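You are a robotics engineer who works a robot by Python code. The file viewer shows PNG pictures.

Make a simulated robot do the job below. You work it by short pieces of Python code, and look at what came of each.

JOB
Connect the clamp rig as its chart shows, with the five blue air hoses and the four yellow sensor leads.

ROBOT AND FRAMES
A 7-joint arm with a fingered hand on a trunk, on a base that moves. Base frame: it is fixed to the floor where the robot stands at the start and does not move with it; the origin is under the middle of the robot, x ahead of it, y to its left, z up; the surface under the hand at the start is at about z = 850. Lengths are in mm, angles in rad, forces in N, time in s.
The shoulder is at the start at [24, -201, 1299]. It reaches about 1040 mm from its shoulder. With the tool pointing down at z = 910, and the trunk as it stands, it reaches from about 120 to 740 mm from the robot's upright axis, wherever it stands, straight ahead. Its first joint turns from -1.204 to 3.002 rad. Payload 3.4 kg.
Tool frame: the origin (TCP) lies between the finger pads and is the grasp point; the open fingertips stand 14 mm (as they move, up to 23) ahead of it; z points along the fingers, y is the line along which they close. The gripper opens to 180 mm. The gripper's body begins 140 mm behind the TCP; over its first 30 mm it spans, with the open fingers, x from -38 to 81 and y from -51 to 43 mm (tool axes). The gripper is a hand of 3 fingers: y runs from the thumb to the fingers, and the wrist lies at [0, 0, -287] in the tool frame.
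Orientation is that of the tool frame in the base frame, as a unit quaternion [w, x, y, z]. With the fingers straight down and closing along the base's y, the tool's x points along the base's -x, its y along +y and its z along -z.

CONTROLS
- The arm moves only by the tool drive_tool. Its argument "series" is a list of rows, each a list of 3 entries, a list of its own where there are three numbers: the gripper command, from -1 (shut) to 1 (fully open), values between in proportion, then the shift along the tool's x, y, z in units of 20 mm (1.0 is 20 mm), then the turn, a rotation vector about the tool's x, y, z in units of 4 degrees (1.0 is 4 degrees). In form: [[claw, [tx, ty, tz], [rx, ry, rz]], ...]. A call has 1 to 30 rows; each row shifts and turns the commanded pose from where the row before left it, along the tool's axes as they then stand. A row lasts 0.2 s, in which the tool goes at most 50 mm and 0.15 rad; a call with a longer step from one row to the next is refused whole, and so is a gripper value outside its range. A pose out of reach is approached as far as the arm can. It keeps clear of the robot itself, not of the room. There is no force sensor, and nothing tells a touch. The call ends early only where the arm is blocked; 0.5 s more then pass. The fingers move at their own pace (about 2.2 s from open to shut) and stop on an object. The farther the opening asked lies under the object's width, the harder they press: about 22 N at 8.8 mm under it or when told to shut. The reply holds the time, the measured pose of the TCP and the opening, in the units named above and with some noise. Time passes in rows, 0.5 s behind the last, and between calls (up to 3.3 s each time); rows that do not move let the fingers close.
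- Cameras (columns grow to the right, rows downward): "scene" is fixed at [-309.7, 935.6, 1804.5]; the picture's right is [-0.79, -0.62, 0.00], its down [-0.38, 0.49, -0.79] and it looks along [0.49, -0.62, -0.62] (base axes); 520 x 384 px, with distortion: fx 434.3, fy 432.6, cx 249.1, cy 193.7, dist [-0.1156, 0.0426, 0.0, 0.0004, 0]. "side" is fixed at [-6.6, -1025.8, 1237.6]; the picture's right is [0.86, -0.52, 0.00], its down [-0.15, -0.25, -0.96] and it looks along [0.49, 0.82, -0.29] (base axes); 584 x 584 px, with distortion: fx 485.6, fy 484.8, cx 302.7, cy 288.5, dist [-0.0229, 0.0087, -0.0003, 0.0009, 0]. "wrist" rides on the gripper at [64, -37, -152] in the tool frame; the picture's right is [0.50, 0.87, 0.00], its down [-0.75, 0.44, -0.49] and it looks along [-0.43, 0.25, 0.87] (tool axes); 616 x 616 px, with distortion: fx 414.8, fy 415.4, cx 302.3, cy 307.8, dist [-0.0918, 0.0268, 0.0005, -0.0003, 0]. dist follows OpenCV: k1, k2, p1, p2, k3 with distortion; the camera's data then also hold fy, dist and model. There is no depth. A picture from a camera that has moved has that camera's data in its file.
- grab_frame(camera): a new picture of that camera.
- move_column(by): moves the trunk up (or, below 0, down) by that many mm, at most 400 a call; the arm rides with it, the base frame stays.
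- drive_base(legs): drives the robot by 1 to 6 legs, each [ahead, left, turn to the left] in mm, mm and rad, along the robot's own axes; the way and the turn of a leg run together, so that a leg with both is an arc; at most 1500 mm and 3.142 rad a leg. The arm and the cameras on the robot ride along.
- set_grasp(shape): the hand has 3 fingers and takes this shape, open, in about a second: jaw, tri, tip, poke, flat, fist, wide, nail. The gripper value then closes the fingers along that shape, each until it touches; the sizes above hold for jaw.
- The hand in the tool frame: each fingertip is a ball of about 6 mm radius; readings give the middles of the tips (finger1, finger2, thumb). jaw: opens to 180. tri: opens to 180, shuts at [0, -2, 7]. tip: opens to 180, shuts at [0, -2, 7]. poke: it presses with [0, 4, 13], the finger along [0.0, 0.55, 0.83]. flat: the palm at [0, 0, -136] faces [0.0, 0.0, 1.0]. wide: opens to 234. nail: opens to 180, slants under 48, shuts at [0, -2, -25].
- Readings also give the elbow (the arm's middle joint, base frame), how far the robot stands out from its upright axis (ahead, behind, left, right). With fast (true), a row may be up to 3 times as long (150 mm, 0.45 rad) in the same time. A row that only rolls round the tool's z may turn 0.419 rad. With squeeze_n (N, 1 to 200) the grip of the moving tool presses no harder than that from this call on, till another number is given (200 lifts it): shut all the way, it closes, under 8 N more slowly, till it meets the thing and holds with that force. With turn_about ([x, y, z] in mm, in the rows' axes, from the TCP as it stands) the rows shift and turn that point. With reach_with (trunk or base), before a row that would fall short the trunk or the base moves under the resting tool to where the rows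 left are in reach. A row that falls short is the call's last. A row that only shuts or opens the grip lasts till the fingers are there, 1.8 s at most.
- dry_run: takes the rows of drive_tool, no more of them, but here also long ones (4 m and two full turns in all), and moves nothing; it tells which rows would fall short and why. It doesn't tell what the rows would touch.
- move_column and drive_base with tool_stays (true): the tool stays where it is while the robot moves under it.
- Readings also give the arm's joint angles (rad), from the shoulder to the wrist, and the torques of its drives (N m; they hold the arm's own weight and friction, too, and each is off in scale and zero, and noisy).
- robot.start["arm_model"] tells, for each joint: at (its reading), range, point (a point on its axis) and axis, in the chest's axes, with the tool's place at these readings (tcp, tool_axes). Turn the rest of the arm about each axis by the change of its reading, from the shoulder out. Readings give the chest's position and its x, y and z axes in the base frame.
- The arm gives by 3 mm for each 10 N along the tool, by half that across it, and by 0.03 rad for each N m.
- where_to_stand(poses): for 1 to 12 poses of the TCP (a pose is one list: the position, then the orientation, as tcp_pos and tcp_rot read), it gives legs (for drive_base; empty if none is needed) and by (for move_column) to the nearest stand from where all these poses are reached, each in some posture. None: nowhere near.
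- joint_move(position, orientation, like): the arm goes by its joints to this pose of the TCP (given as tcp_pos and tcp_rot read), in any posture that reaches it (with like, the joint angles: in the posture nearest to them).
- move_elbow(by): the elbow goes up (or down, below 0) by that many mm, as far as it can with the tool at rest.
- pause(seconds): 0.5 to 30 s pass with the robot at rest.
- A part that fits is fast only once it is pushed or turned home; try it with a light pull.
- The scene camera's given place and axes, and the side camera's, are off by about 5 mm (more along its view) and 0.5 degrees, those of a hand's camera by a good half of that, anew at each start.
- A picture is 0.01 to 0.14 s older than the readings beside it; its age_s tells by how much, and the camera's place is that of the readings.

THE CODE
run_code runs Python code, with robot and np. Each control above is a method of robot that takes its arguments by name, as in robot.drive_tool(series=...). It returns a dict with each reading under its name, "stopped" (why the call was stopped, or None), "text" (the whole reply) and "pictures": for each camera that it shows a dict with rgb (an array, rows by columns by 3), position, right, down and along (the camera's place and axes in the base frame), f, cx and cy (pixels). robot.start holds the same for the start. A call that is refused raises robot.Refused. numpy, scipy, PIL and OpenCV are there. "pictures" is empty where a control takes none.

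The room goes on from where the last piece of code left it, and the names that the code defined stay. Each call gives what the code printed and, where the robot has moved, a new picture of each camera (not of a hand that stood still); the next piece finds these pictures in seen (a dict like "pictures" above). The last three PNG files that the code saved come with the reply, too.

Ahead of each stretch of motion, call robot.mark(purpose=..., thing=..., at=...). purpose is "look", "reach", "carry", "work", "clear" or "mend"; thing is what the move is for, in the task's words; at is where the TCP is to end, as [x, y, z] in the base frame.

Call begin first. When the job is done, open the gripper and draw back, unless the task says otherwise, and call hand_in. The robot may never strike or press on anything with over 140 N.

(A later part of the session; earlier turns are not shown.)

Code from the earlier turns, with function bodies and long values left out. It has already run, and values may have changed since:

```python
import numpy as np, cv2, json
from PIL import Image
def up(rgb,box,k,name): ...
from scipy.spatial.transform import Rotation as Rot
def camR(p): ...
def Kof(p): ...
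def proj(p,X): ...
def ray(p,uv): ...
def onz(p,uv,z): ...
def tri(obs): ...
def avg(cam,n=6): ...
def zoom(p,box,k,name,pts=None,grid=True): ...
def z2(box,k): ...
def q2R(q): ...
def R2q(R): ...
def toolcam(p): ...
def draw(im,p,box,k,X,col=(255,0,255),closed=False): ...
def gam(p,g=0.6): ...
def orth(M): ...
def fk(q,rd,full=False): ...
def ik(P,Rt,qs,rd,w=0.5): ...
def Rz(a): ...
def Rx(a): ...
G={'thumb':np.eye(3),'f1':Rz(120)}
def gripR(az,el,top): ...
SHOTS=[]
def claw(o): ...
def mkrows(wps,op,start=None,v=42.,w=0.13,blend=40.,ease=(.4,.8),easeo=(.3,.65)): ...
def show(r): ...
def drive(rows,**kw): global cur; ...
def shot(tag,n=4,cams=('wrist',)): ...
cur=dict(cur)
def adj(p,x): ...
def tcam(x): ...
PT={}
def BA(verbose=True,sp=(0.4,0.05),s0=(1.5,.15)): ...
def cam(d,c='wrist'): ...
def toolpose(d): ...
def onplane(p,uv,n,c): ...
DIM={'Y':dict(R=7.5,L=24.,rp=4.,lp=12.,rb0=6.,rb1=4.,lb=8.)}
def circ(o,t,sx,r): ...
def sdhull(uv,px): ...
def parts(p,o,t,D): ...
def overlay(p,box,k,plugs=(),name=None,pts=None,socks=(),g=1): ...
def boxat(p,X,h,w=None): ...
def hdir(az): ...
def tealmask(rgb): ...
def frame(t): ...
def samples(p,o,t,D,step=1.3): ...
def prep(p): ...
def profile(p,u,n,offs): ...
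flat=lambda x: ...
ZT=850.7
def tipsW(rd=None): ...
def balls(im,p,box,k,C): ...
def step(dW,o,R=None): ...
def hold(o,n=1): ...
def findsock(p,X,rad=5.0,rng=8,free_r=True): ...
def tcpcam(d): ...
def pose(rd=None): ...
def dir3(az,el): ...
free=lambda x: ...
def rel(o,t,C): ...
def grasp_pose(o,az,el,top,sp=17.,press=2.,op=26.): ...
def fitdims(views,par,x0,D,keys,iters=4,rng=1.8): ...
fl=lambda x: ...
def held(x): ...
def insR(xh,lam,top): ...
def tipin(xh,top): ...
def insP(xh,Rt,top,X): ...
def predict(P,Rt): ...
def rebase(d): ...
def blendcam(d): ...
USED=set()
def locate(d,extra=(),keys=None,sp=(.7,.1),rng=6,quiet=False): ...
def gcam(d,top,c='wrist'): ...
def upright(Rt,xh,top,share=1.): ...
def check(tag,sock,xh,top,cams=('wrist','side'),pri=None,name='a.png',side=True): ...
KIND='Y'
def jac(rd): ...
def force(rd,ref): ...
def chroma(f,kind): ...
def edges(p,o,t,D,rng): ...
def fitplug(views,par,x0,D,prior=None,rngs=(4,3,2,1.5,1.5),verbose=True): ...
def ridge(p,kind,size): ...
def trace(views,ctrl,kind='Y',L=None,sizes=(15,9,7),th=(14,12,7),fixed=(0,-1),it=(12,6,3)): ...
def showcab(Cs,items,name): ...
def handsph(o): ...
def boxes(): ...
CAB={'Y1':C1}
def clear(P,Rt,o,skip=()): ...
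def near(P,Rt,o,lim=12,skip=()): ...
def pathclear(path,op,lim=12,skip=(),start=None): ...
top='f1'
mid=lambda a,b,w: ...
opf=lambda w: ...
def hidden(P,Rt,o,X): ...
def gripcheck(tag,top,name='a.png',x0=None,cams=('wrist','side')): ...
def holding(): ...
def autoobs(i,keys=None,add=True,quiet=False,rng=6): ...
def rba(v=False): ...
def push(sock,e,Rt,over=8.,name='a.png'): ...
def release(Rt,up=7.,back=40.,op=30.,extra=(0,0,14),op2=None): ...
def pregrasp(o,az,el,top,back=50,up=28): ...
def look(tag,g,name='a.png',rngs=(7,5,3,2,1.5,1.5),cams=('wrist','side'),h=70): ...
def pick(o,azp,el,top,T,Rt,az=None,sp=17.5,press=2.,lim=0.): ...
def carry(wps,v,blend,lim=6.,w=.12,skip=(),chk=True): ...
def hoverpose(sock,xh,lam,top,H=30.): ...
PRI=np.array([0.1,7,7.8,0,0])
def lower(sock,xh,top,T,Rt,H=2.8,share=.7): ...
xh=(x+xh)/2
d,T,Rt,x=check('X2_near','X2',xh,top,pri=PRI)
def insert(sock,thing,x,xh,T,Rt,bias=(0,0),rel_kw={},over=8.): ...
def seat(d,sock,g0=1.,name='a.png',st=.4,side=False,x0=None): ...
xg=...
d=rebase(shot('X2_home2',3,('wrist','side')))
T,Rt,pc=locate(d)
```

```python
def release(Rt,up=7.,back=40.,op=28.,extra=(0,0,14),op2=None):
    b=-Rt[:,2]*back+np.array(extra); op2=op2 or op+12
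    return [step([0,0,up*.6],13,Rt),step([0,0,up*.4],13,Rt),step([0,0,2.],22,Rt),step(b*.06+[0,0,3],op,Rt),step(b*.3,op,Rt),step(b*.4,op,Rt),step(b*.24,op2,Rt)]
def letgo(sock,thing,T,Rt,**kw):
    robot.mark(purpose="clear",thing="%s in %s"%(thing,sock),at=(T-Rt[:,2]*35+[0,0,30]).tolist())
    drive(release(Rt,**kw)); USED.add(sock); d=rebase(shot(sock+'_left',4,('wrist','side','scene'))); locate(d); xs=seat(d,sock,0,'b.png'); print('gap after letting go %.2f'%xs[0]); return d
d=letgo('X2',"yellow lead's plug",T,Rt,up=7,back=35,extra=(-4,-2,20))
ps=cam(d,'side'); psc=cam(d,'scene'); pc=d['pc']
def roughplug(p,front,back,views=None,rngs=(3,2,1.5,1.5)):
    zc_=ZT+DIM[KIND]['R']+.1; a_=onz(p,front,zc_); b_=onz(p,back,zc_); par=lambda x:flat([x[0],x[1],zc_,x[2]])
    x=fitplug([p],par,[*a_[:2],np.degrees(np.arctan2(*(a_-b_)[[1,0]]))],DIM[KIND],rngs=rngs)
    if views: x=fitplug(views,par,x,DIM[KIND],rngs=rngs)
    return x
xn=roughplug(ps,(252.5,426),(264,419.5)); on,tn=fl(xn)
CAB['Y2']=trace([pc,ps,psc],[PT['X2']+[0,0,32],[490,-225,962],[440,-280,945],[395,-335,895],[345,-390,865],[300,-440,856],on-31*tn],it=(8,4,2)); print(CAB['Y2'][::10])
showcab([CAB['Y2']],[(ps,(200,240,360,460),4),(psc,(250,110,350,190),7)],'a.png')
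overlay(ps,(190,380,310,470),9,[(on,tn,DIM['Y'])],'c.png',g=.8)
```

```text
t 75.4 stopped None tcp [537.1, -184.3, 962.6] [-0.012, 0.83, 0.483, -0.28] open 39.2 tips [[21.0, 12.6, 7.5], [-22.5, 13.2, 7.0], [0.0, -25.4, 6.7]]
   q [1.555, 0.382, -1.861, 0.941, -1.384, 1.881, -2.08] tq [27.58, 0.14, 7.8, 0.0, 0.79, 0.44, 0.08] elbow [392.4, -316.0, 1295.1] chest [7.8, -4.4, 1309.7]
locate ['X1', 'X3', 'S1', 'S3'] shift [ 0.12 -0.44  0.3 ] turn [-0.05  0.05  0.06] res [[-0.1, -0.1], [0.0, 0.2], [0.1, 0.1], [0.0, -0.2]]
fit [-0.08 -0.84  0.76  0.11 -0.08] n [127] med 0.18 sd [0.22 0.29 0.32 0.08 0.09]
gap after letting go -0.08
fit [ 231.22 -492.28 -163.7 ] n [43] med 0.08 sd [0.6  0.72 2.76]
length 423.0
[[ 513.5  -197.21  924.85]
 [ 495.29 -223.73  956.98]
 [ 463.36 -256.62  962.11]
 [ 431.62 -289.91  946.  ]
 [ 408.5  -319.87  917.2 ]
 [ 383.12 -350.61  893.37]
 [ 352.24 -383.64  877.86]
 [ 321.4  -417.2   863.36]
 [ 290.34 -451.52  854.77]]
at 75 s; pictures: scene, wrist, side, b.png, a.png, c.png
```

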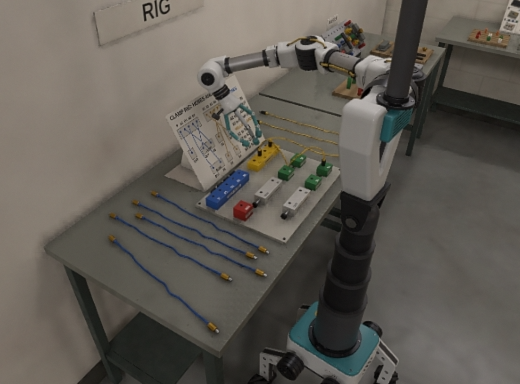

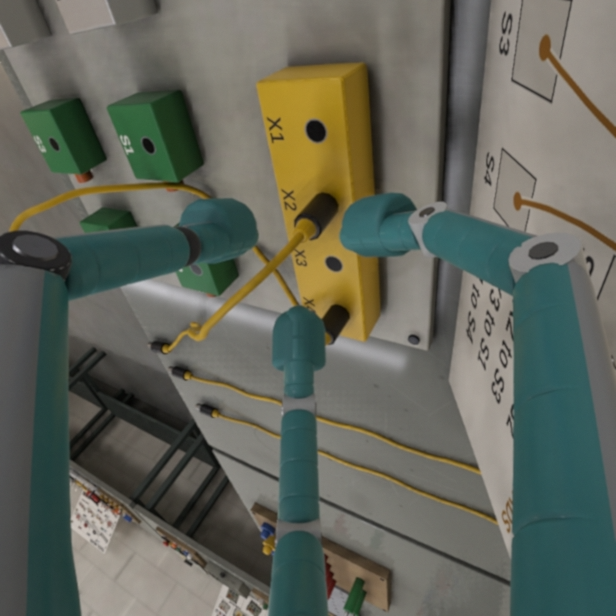

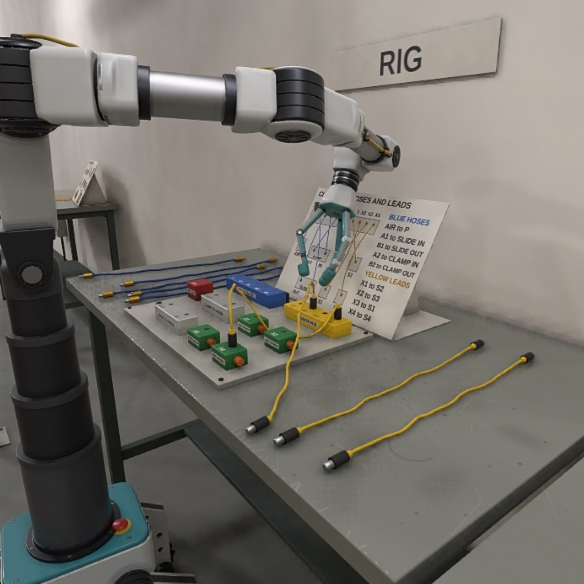

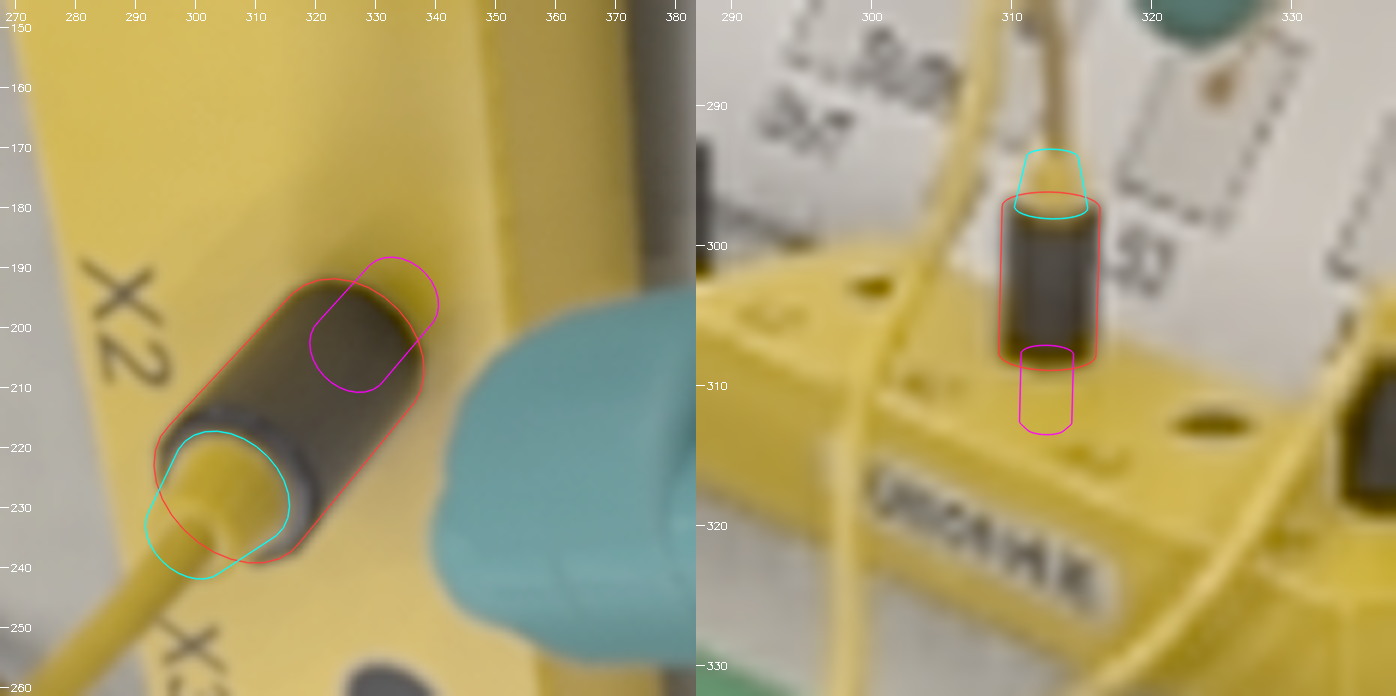

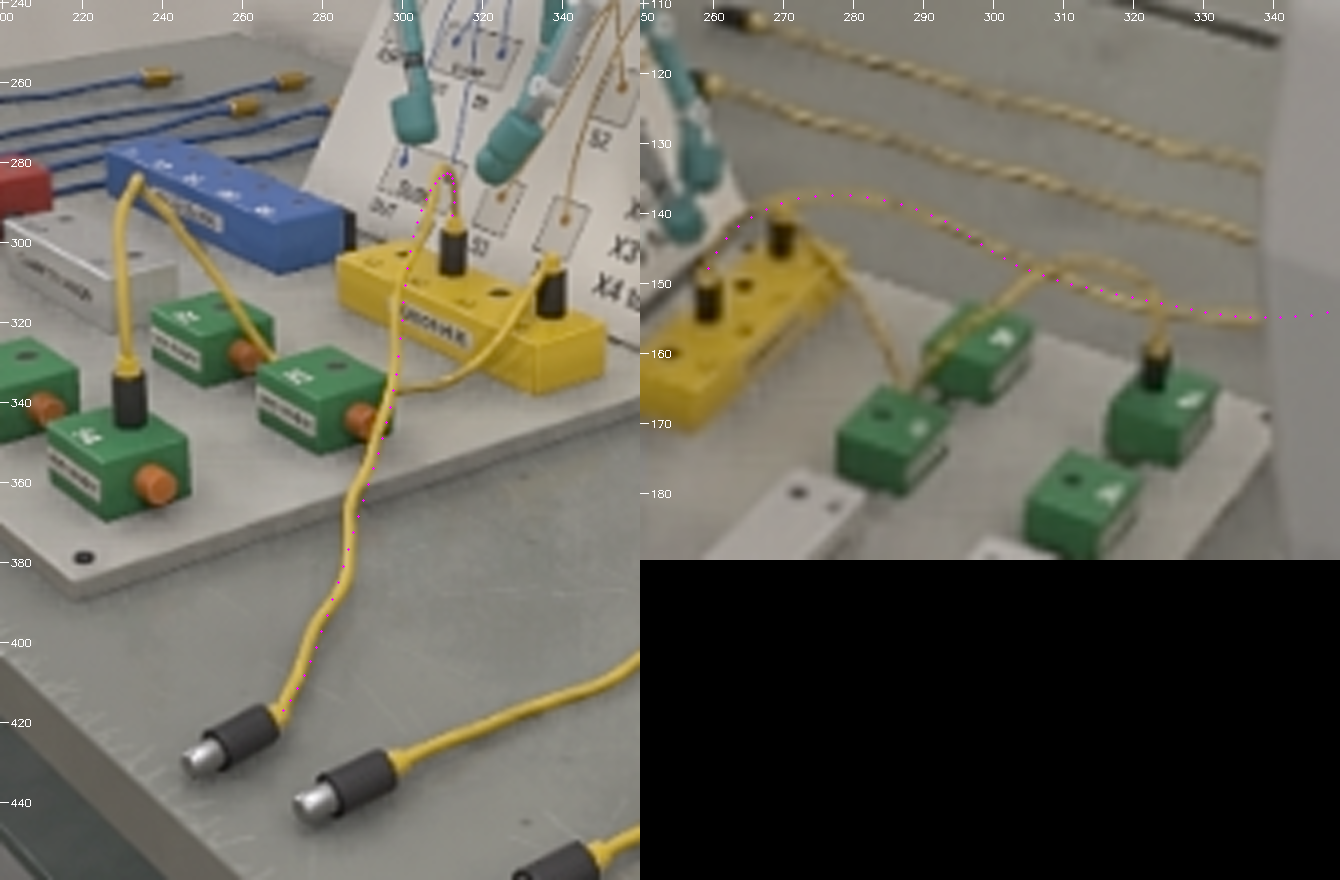

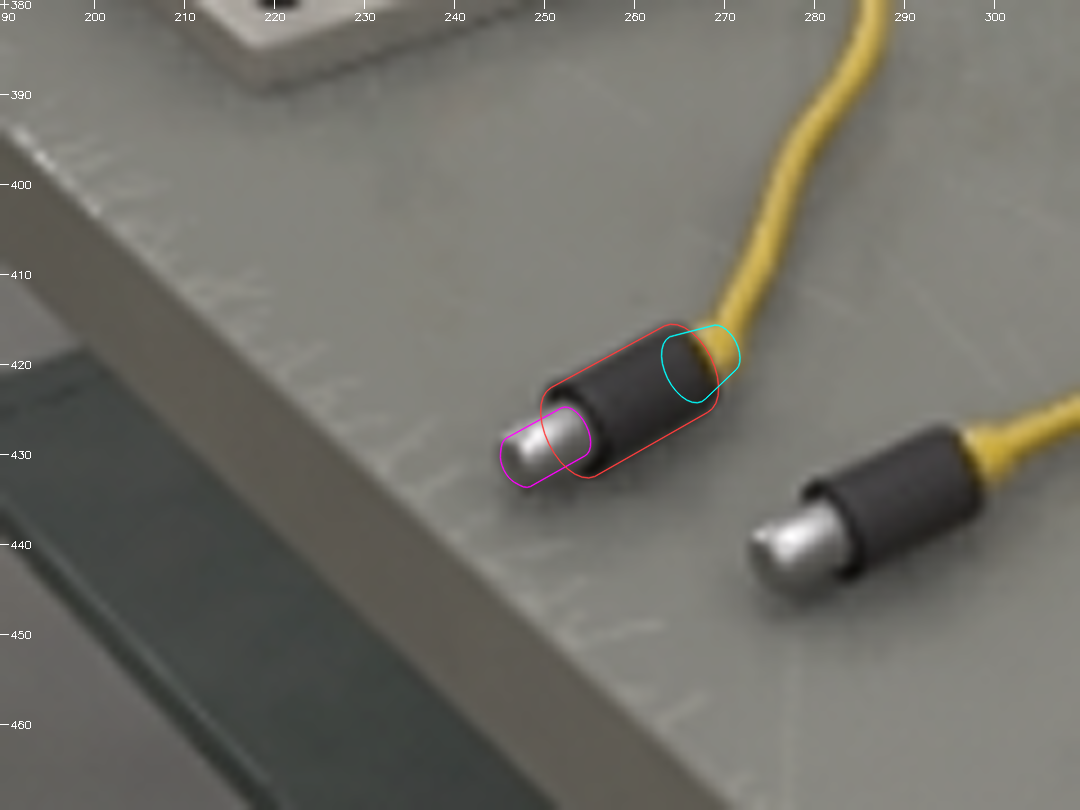

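```python
def rollmid(R0,R1,sign=0):
    "orientations between R0 and R1: the axis swings straight, the rest is a roll with the given sign about the tool's z"
    ax=np.cross(R0[:,2],R1[:,2]); an=np.arctan2(np.linalg.norm(ax),R0[:,2]@R1[:,2]); ax=ax/max(np.linalg.norm(ax),1e-9)
    M=(Rot.from_rotvec(ax*an).as_matrix()@R0).T@R1; ph=np.degrees(np.arctan2(M[1,0],M[0,0]))
    if sign>0 and ph<0: ph+=360
    if sign<0 and ph>0: ph-=360
    print('swing %.0f roll %.0f'%(np.degrees(an),ph))
    return lambda w,ws=None:Rot.from_rotvec(ax*an*(w if ws is None else ws)).as_matrix()@R0@Rz(ph*w)
def pregrasp(o,azp,el,top,az=None,back=50,up=28,sp=17.5):
    az=azp if az is None else az; Pg,Rg=grasp_pose(o-sp*hdir(azp)+sp*hdir(az),az,el,top,sp=sp); return Pg-Rg[:,2]*back+[0,0,up],Rg,Pg
def reach(via,Ppre,Rg,Pg,thing,op=60,blend=60,lim=6,go=True,w=.145,v=42.):
    rows=mkrows(via+[(Ppre,Rg)],op,blend=blend,w=w,v=v); cl=pathclear(mkrows.path,op,25); print(len(rows),'rows',cl)
    more=mkrows([(Pg,Rg)],26,start=(Ppre,Rg),ease=(),easeo=(),v=200); print('at the plug',near(Pg,Rg,26,15,skip=('table',)))
    al=rows+more
    if len(al)>30:
        pth=mkrows(via+[(Ppre,Rg),(Pg,Rg)],op,blend=blend,w=.3,v=90); al=pth
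    dr=robot.dry_run(series=al)['text']
    if not go or 'every row is in reach' not in dr or any(v_[0]<lim and(k[0]!='~' and v_[2]>0) for k,v_ in cl.items()): print('NOT RUN',dr); return False
    robot.mark(purpose="reach",thing=thing,at=Pg.tolist()); return not drive(rows+hold(op,1))['stopped']
CAB['Y3']=np.array([np.linspace(240,740,100),np.interp(np.linspace(240,740,100),[240,285,740],[-537,-530,-455]),np.interp(np.linspace(240,740,100),[240,275,300,740],[863,863,854,854])]).T
T,R=pose(); Ppre,Rg,Pg=pregrasp(on,196.3,32,top,az=202); f=rollmid(R,Rg,+1)
via=[(np.array([525,-225,1020.]),f(.1,0)),(np.array([475,-335,1035.]),f(.35,.2)),(np.array([390,-430,1005.]),f(.7,.6))]
ok=reach(via,Ppre,Rg,Pg,"near plug of the second yellow sensor lead")
if ok: d,T,Rt,o,az=look('Y2n_pre',xn)
```

```text
swing 26 roll 187
25 rows {'chart': (22.9, 'f1p', 0)}
at the plug {'~Y3': (7.8, 'thm'), '~Y2': (11.3, 'thd')}
t 81.0 stopped None tcp [289.1, -473.6, 920.8] [-0.485, -0.383, 0.786, 0.033] open 59.1 tips [[30.5, 18.1, 6.3], [-31.1, 18.9, 8.2], [-0.2, -36.4, 6.9]]
   q [1.73, 0.939, -2.442, 1.415, -1.356, 1.862, 1.019] tq [18.3, -1.68, 6.67, 0.1, 0.52, 0.5, 0.19] elbow [272.3, -499.2, 1307.0] chest [7.1, -7.6, 1297.8]
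fit [ 231.04 -492.24 -163.95] n [124] med 0.14 sd [0.14 0.15 0.45]
at 81 s; pictures: scene, wrist, side, a.png
```

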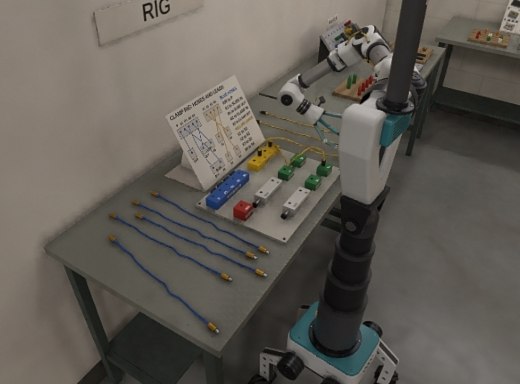

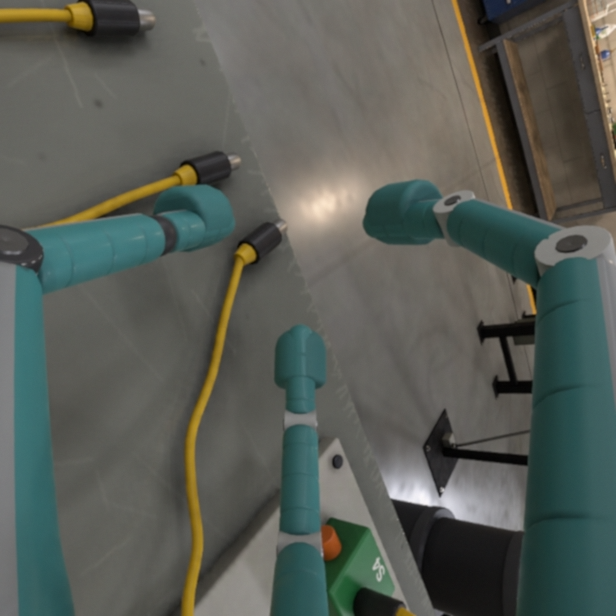

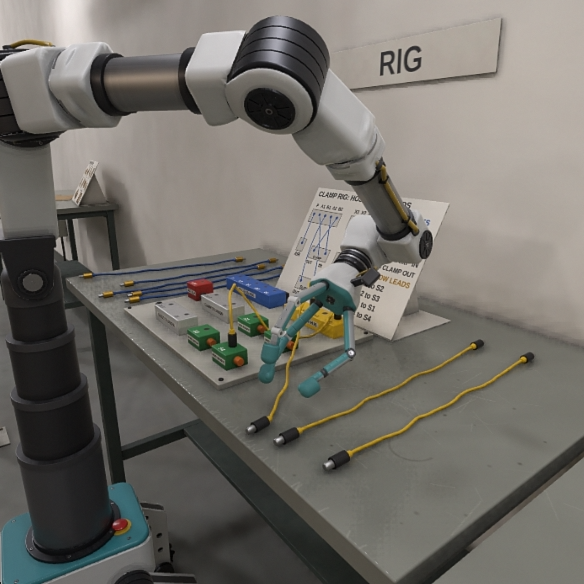

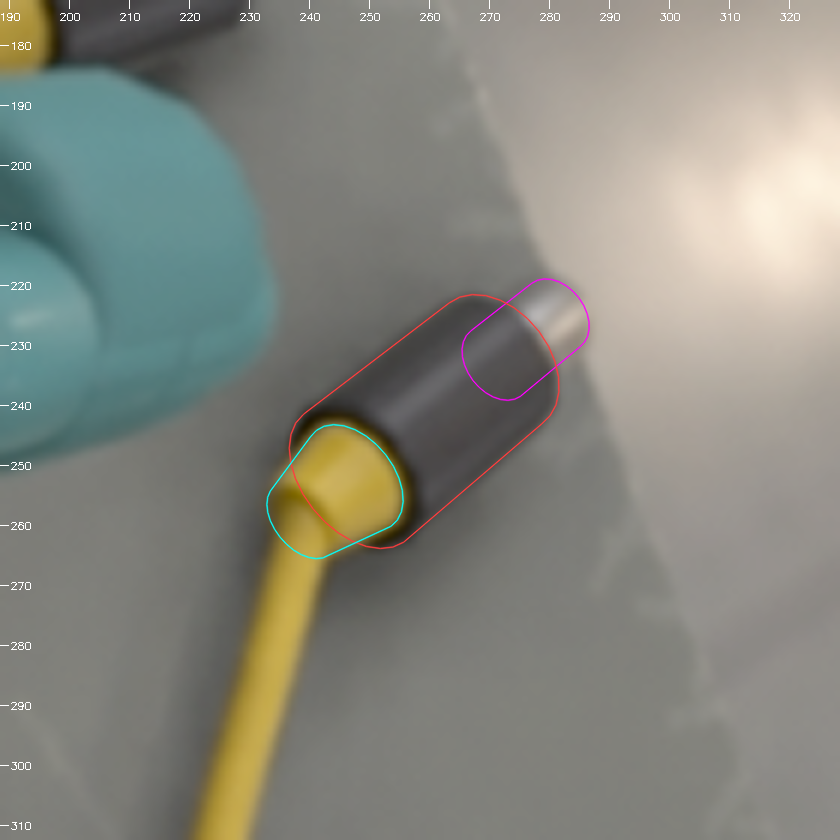

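```python
if pick(o,az,32,top,T,Rt,az=200.5): d,x=gripcheck('Y2n_closed',top)
xh=x.copy()
CAB['Y1']=trace([cam(SHOTS[-3],'side'),cam(SHOTS[-3],'scene'),SHOTS[-3]['pc']],[PT['S4']+[0,0,32],[296,-268,972],[335,-222,972],[385,-218,900],[432,-245,864],[485,-272,880],PT['X4']+[0,0,30]],it=(4,3,2),sizes=(9,7,15),th=(12,7,14)); print(CAB['Y1'][::10])
for lam in(80,100,120,140,230,245,260):
    Ri=insR(xh,lam,top); Pi=insP(xh,Ri,top,PT['S3']+[0,0,30]); qq,e=ik(Pi,Ri,[1.5,1.6,-1.6,2.2,-1.6,1.,1.+np.radians(200-lam)],cur); print(lam,qq,round(e,1),fk(qq,cur,True)[2][3],near(Pi-[0,0,44],Ri,28,15))
```

```text
grasp [ 249.71 -486.7   866.47] {'~Y2': (11.1, 'thd', 4), '~Y3': (5.3, 'thm', 6)}
t 84.4 stopped None tcp [250.1, -488.7, 865.6] [-0.484, -0.373, 0.791, 0.038] open 18.4 tips [[5.9, 3.8, 4.4], [-11.1, 8.7, 5.0], [-0.1, -12.7, 6.0]]
   q [1.538, 1.025, -2.295, 1.412, -1.466, 1.826, 1.047] tq [16.52, 0.54, 6.66, 0.68, 0.33, 0.16, 0.12] elbow [245.8, -514.8, 1266.3] chest [7.2, -7.1, 1295.2]
tips [869.86 859.09 857.63] [[  0.34  -7.01   4.4 ]
 [ 13.08   5.26   5.  ]
 [-10.95   6.44   6.  ]]
fit [ 0.13  4.95  7.3  33.04  0.84] n [70] med 0.16 sd [0.24 0.26 0.66 1.49 0.58]
   s -12.9 side -1.0 up 11.6 dist 11.6
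   s -18.9 side -13.0 up 0.1 dist 13.0
   s -19.1 side 11.1 up 0.3 dist 11.1
tip [  0.55 -10.86  31.61]
length 412.0
[[ 287.87 -292.46  924.71]
 [ 294.42 -263.04  960.48]
 [ 319.05 -225.67  972.74]
 [ 348.95 -198.41  958.61]
 [ 374.15 -195.48  920.91]
 [ 395.22 -216.58  882.75]
 [ 419.68 -248.64  863.41]
 [ 454.69 -273.55  870.09]
 [ 493.09 -283.89  894.66]]
80 [ 2.69  2.35 -2.56  2.5  -2.16  2.    2.99] 235.9 [ -64.36 -487.16 1054.52] {'S3': (-4.4, 'f1d'), 'sl': (6.3, 'f1m'), '~Y1': (10.5, 'f2m')}
100 [ 0.02  0.86 -0.25  2.5  -2.57  2.    2.99] 165.9 [  58.   -485.26 1037.82] {'S3': (-4.4, 'f1d'), 'sl': (4.9, 'f1m')}
120 [ 0.48  0.99 -0.69  2.5  -2.37  2.    2.99] 123.4 [ 149.74 -510.18 1102.34] {'S3': (-4.4, 'f1d'), 'sl': (7.8, 'f1m')}
140 [ 0.92  0.94 -1.14  2.5  -2.27  2.    2.99] 88.9 [ 232.21 -492.02 1150.18] {'S3': (-4.4, 'f1d')}
230 [ 1.25  1.84 -1.74  2.5  -1.75  0.64  0.76] 16.4 [ -43.97 -578.76 1315.15] {'S3': (-4.4, 'f1d'), '~Y1': (-3.4, 'thm'), 'S3nub': (9.0, 'f1d')}
245 [ 1.37  1.82 -1.83  2.45 -1.56  0.73  0.39] 0.0 [ -38.41 -580.19 1302.17] {'~Y1': (-7.1, 'thm'), 'S3': (-4.4, 'f1d'), 'S3nub': (6.2, 'f1d')}
260 [ 1.36  1.74 -1.81  2.35 -1.37  0.83  0.03] 0.0 [  -9.54 -584.04 1296.6 ] {'~Y1': (-5.8, 'thm'), 'S3': (-4.4, 'f1d'), 'S3nub': (5.9, 'f1d'), 'S4': (13.3, 'f1m')}
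at 84 s; pictures: scene, wrist, side, a.png
```

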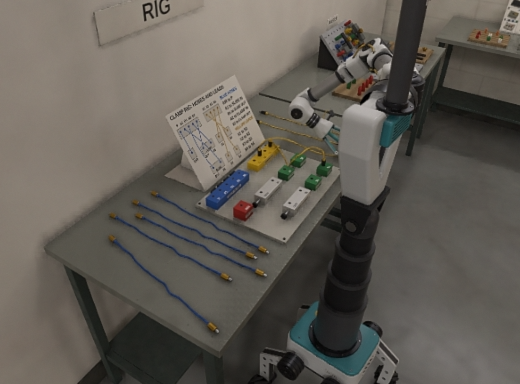

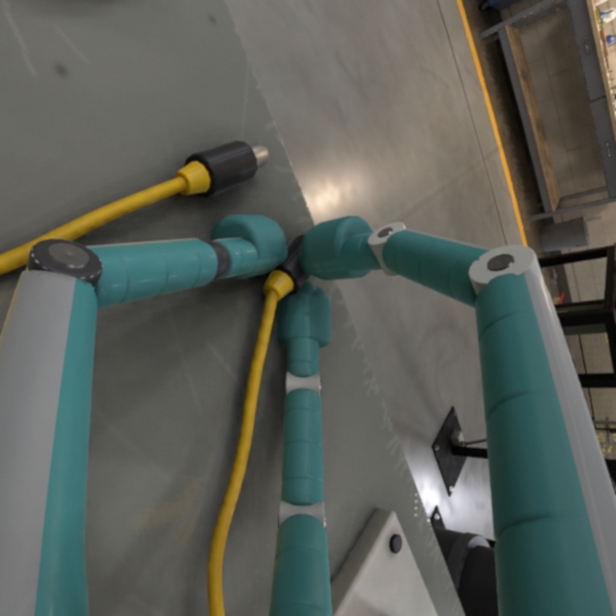

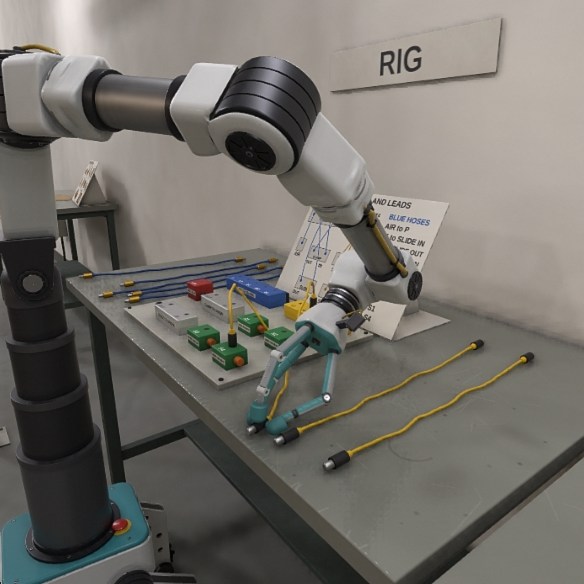

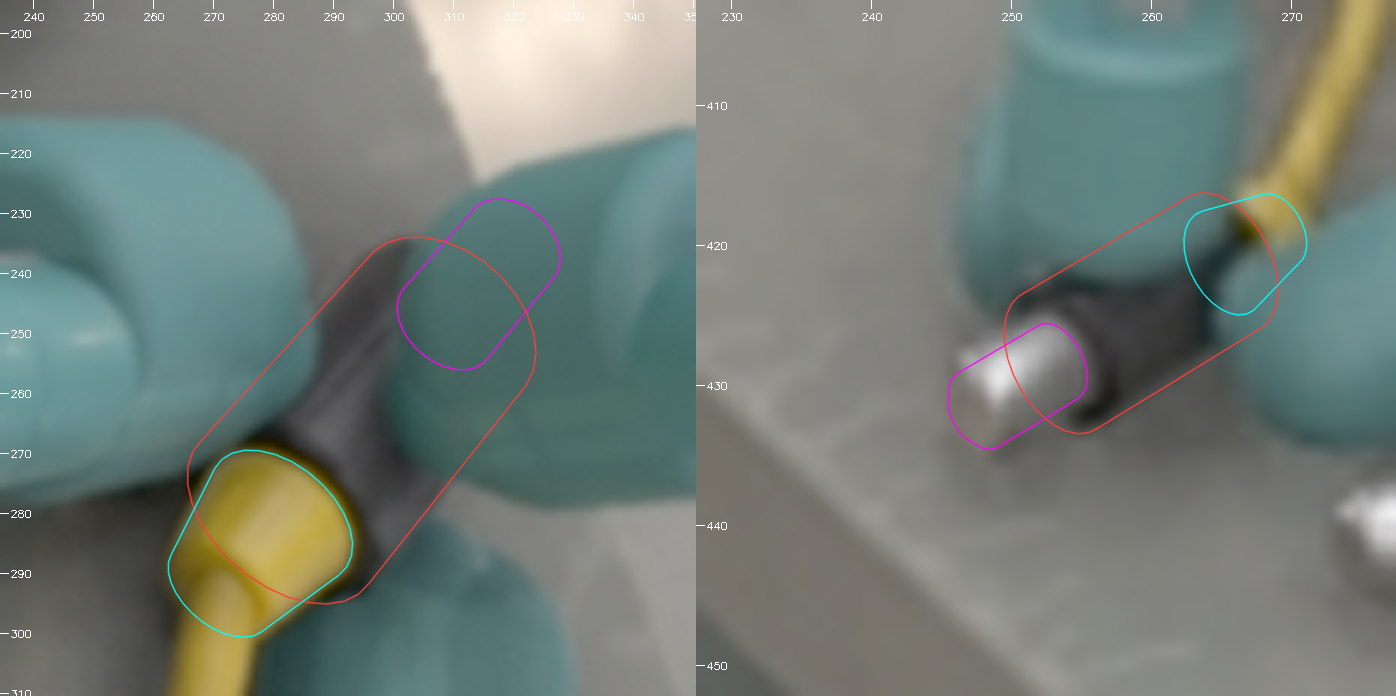

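```python
T,R=pose(); Ph,Ri=hoverpose('S3',xh,252,top)
robot.mark(purpose="carry",thing="second yellow sensor lead, near plug to socket S3",at=(Ph-[0,0,42]).tolist())
wps=[(T+[4,6,45],R),(np.array([262,-400,1035.]),gripR(215,62,top)),(np.array([262,-265,1060.]),gripR(240,100,top)),(np.array([272,-198,1010.]),gripR(252,117,top)),(Ph,Ri)]
if carry(wps,[18,38,38,30,22],[20,60,50,30],w=.13,skip=('~Y2',)): d,T,Rt,x=check('S3_hover','S3',xh,top,cams=('wrist','side','scene'),pri=PRI)
```

```text
at depth {'~Y1': (-6.9, 'thm'), 'S3': (-4.4, 'f1d'), 'S3nub': (6.0, 'f1d')}
21 rows {'~Y3': (10.9, 'thm', 0), '~Y1': (14.6, 'thm', 20)}
t 85.6 stopped None tcp [254.2, -484.6, 892.5] [-0.483, -0.374, 0.791, 0.038] open 17.8 tips [[5.0, 4.3, 4.4], [-12.2, 6.2, 6.2], [-0.1, -12.7, 6.0]]
   q [1.59, 1.051, -2.285, 1.459, -1.468, 1.88, 1.061] tq [17.28, 0.25, 7.26, 0.64, 0.57, 0.73, 0.1] elbow [237.5, -523.1, 1276.7] chest [7.3, -7.4, 1295.1]
held 22.4 95
t 90.8 stopped None tcp [275.2, -201.5, 954.6] [-0.268, 0.746, -0.602, -0.096] open 12.3 tips [[8.9, 5.9, 6.8], [-12.7, 9.3, 7.7], [-0.6, -12.8, 7.6]]
   q [1.831, 1.798, -2.234, 2.402, -1.539, 0.876, 0.271] tq [3.41, -3.5, 7.05, 4.07, 0.9, -0.42, 0.08] elbow [-33.8, -584.8, 1269.1] chest [5.5, -8.9, 1301.7]
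locate ['S1', 'CIN'] shift [-0.01 -0.45 -0.  ] turn [ 0.   -0.02  0.02] res [[0.1, -0.1], [-0.1, 0.1]]
fit [ 0.24  5.49  7.96 34.79 -0.59] n [84] med 0.18 sd [0.24 0.18 0.64 0.9  0.47]
tip g [ -0.06 -11.05  31.77] tip - S3 [ 1.22 -0.69 29.6 ] axis [ 0.72 -2.05]
at 91 s; pictures: scene, wrist, side, a.png
```

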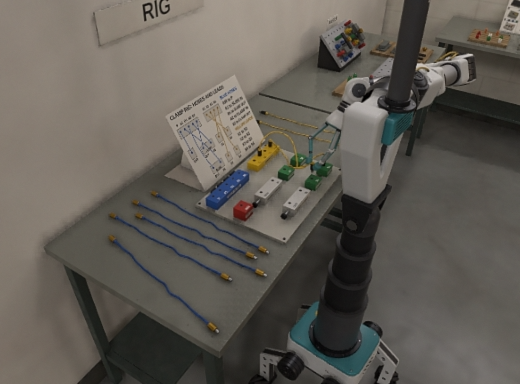

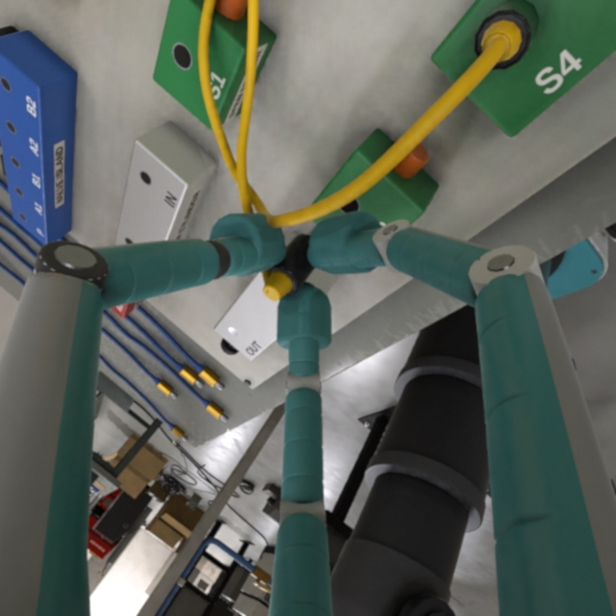

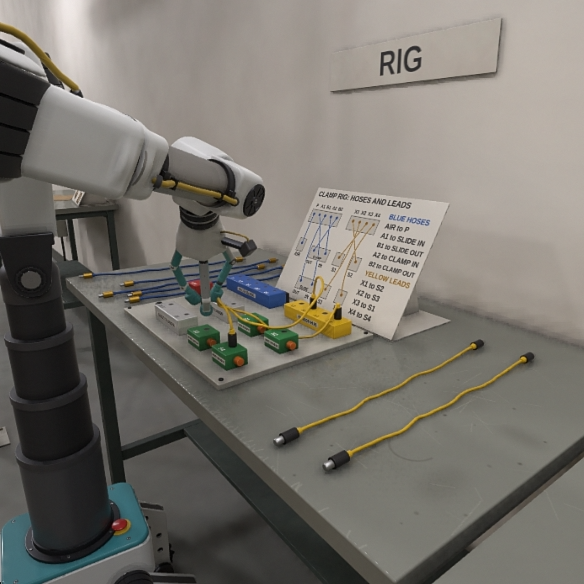

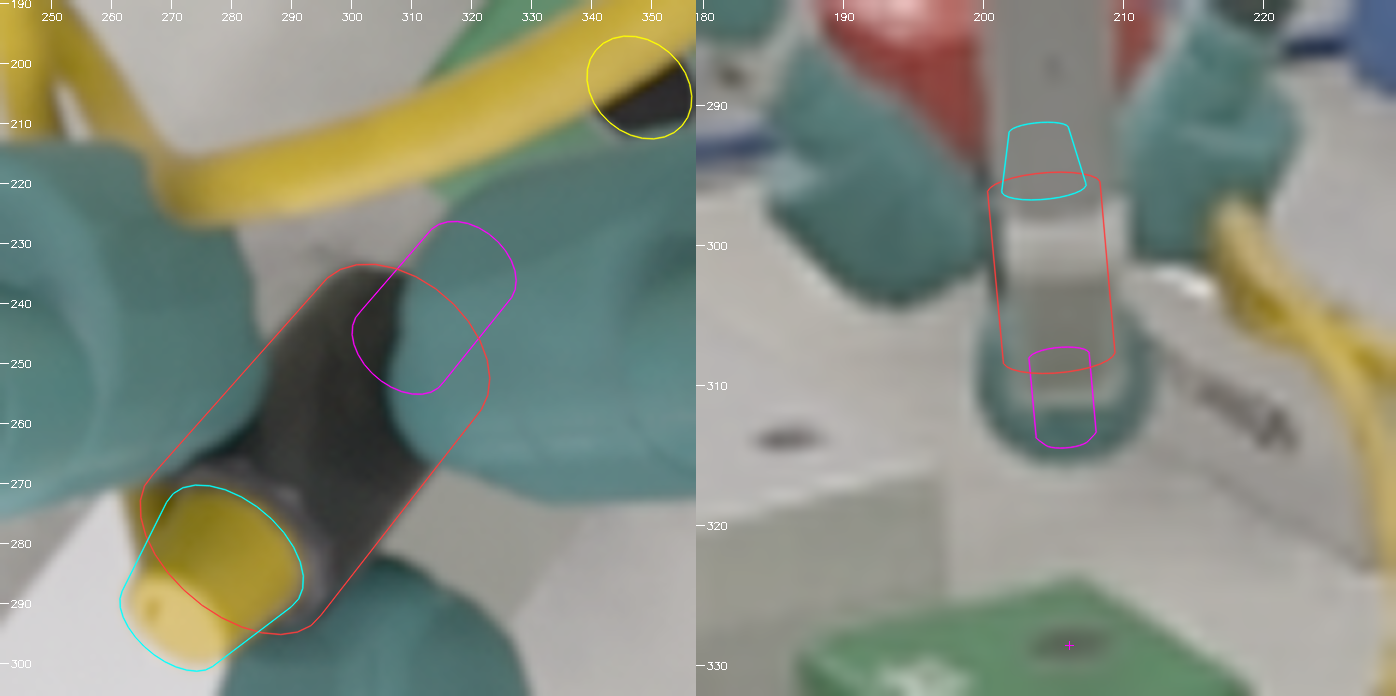

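```python
xh=x.copy(); print('arch apex',tri([(d['pc'],np.array([275,222.])),(cam(d,'side'),np.array([218,298.]))]))
rel(*held(xh),np.array(cur['fingertips'])@G[top])
lower('S3',xh,top,T,Rt,H=3.2)
d,T,Rt,x=check('S3_near','S3',xh,top,pri=PRI); print('with the hover fit',T+Rt@tipin(xh,top)-PT['S3']); rel(*held(x),np.array(cur['fingertips'])@G[top])
```

```text
arch apex (array([ 296.09, -213.47,  956.66]), [array([-0.1, -0.7]), array([-0.1, -0.1])])
   s -8.7 side -1.5 up 13.9 dist 13.9
   s -17.8 side -14.1 up -1.6 dist 14.2
   s -18.0 side 11.1 up -0.2 dist 11.1
t 92.3 stopped None tcp [275.6, -201.8, 929.9] [-0.275, 0.744, -0.601, -0.105] open 11.3 tips [[9.5, 5.6, 7.3], [-12.7, 9.3, 7.7], [-0.6, -12.8, 7.6]]
   q [1.71, 1.752, -2.241, 2.349, -1.534, 0.75, 0.208] tq [3.52, -1.65, 6.92, 4.71, 0.69, -0.35, 0.12] elbow [-16.7, -584.1, 1281.7] chest [4.0, -8.3, 1304.4]
locate ['S1', 'CIN', 'SOUT'] shift [ 0.01  0.03 -1.02] turn [ 0.04 -0.04  0.07] res [[0.2, -0.1], [-0.1, 0.3], [-0.2, -0.2]]
fit [ 0.6   6.67  7.53 26.11  3.71] n [76] med 0.18 sd [0.24 0.19 0.63 0.88 0.52]
tip g [ 2.48 -6.07 33.51] tip - S3 [0.78 6.26 4.97] axis [-0.99  8.7 ]
with the hover fit [1.62 0.63 3.62]
   s -9.5 side -1.2 up 16.0 dist 16.0
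   s -15.8 side -13.7 up -1.7 dist 13.8
   s -17.8 side 11.3 up 1.3 dist 11.4
at 92 s; pictures: scene, wrist, side, a.png
```

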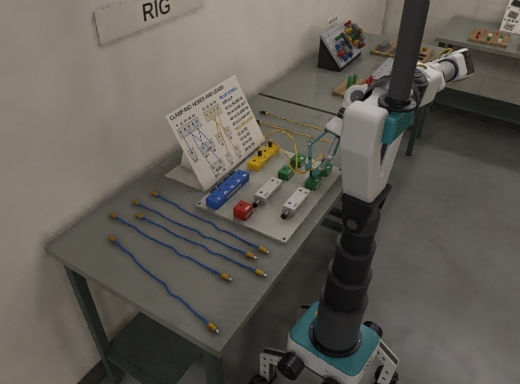

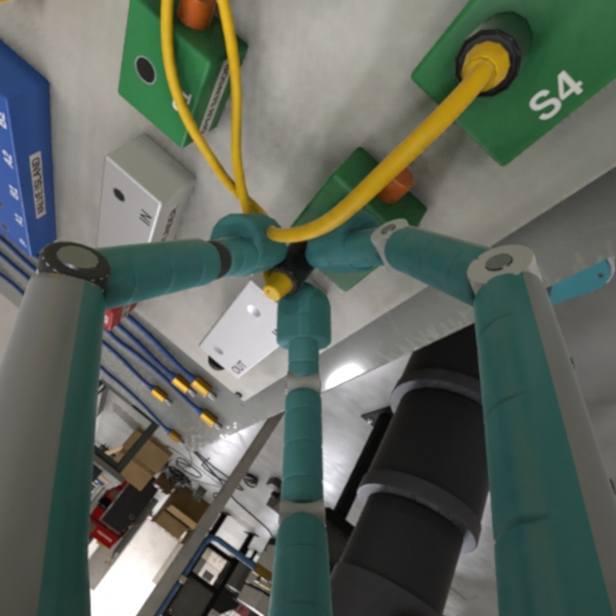

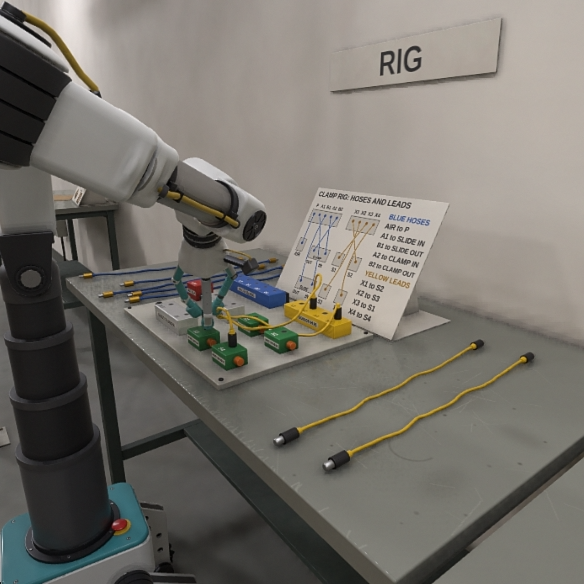

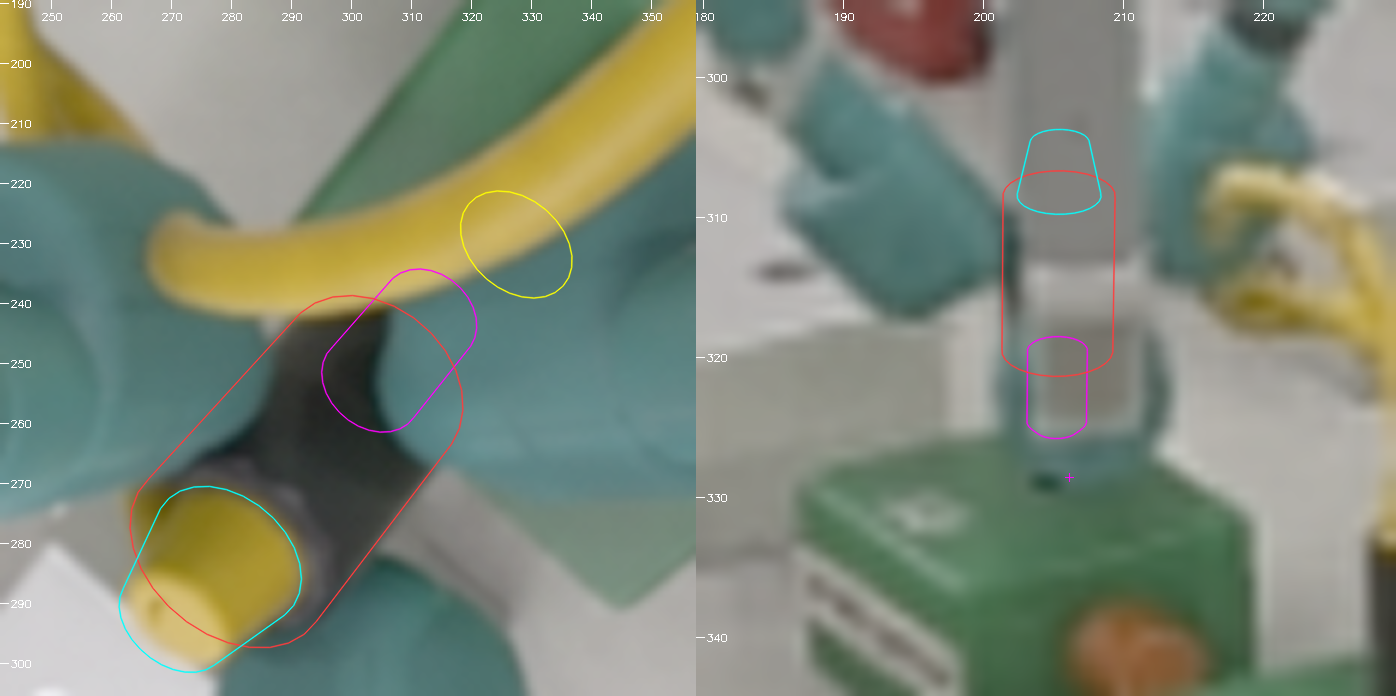

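```python
_e1=edges
def refit(d,xh,top,sa=.3):
    "only the place is free; the outline of the front half is ignored"
    global edges
    def e2(p,o,t,D,rng):
        q,u,n,w,k=_e1(p,o,t,D,rng); return q,u,n,w*(q@t<-14),k
    edges=e2
    try: x=fitplug([gcam(d,top)],held,xh,DIM[KIND],prior=lambda y:np.r_[(y[:3]-xh[:3])/[1,1,.4],(y[3:]-xh[3:])/sa],rngs=(3,2,1.5,1.5))
    finally: edges=_e1
    return x
xa=refit(SHOTS[-2],xh,top); xb=refit(d,xh,top); x=xh+xb-xa; print(x,T+Rt@tipin(x,top)-PT['S3'],np.degrees(Rt@G[top]@held(x)[1])[:2])
for g in ('SIN','SOUT','S1','CIN','COUT','B2','A2'): print(g,findsock(d['pc'],PT[g],4.9,5),proj(d['pc'],PT[g]))
Image.fromarray(np.hstack([overlay(gcam(q,top),(242,200,358,316),6,[(*held(xx),DIM['Y'])],g=.6) for q,xx in((SHOTS[-2],xh),(d,x))])).save('a.png')
zoom(gam(d['side'],.8),(180,270,360,380),7,'b.png')
```

```text
fit [ 0.25  5.53  8.   34.75 -0.64] n [53] med 0.06 sd [0.19 0.16 0.39 0.3  0.29]
fit [ 0.26  5.49  8.   34.72 -0.65] n [56] med 0.02 sd [0.19 0.15 0.39 0.3  0.29]
[ 0.24  5.45  7.95 34.76 -0.6 ] [1.61 0.6  3.6 ] [ 0.44 -0.81]
SIN (array([247.31, 306.36]), 15.205661989270023, 0.5625, np.float64(4.818608454486756), 0.3112475597671315) [[253.49 310.75]]
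SOUT (array([217.91, 350.01]), 21.961588302551284, 0.8125, np.float64(4.230240683753957), 0.06419178840206811) [[217.75 349.79]]
S1 (array([145.07,  69.59]), 49.55551738989004, 1.0, np.float64(5.073504812806257), 0.1654274370678213) [[145.24  69.5 ]]
CIN (array([118.57, 194.43]), 53.93317960979299, 1.0, np.float64(4.094799567233133), 0.04402085317429062) [[118.51 194.73]]
COUT None [[109.08 257.84]]
B2 None [[-27.24  95.34]]
A2 None [[-16.98 137.88]]
at 92 s; pictures: a.png, b.png
```

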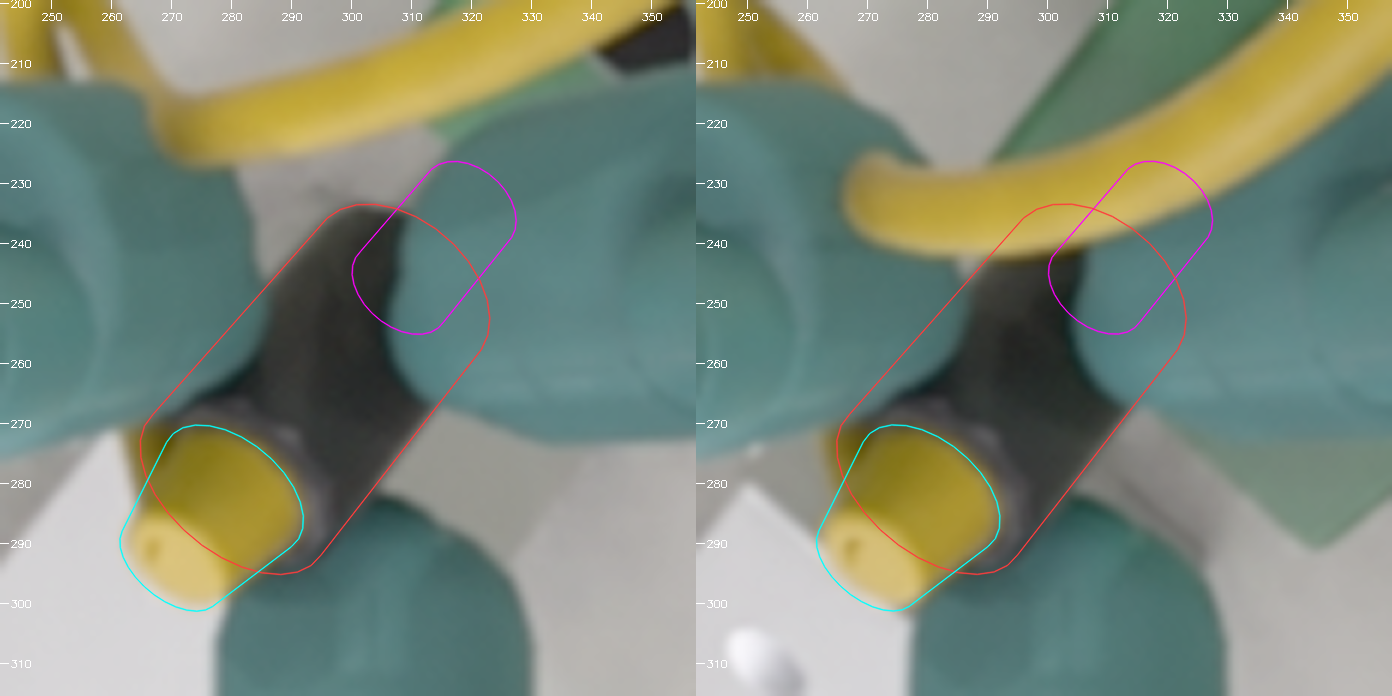

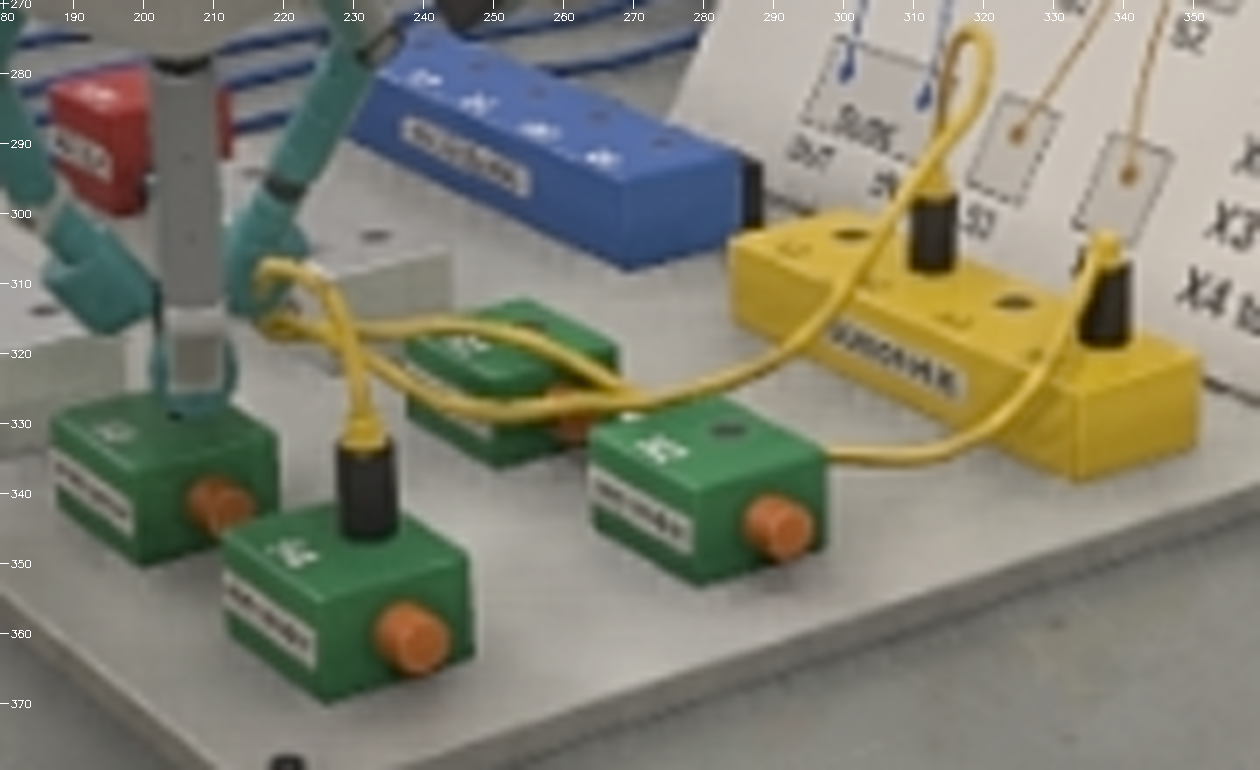

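```python
import inspect
pw=avg('wrist',3)[0]; ps_=avg('side',3)[0]; pn=avg('scene',3)[0]
zoom(gam(pw,.7),(0,0,616,616),2,'a.png'); zoom(gam(ps_,.8),(100,150,500,450),3,'b.png'); zoom(pn,(60,60,420,330),3,'c.png')
```

```text
at 92 s; pictures: a.png, b.png, c.png
```

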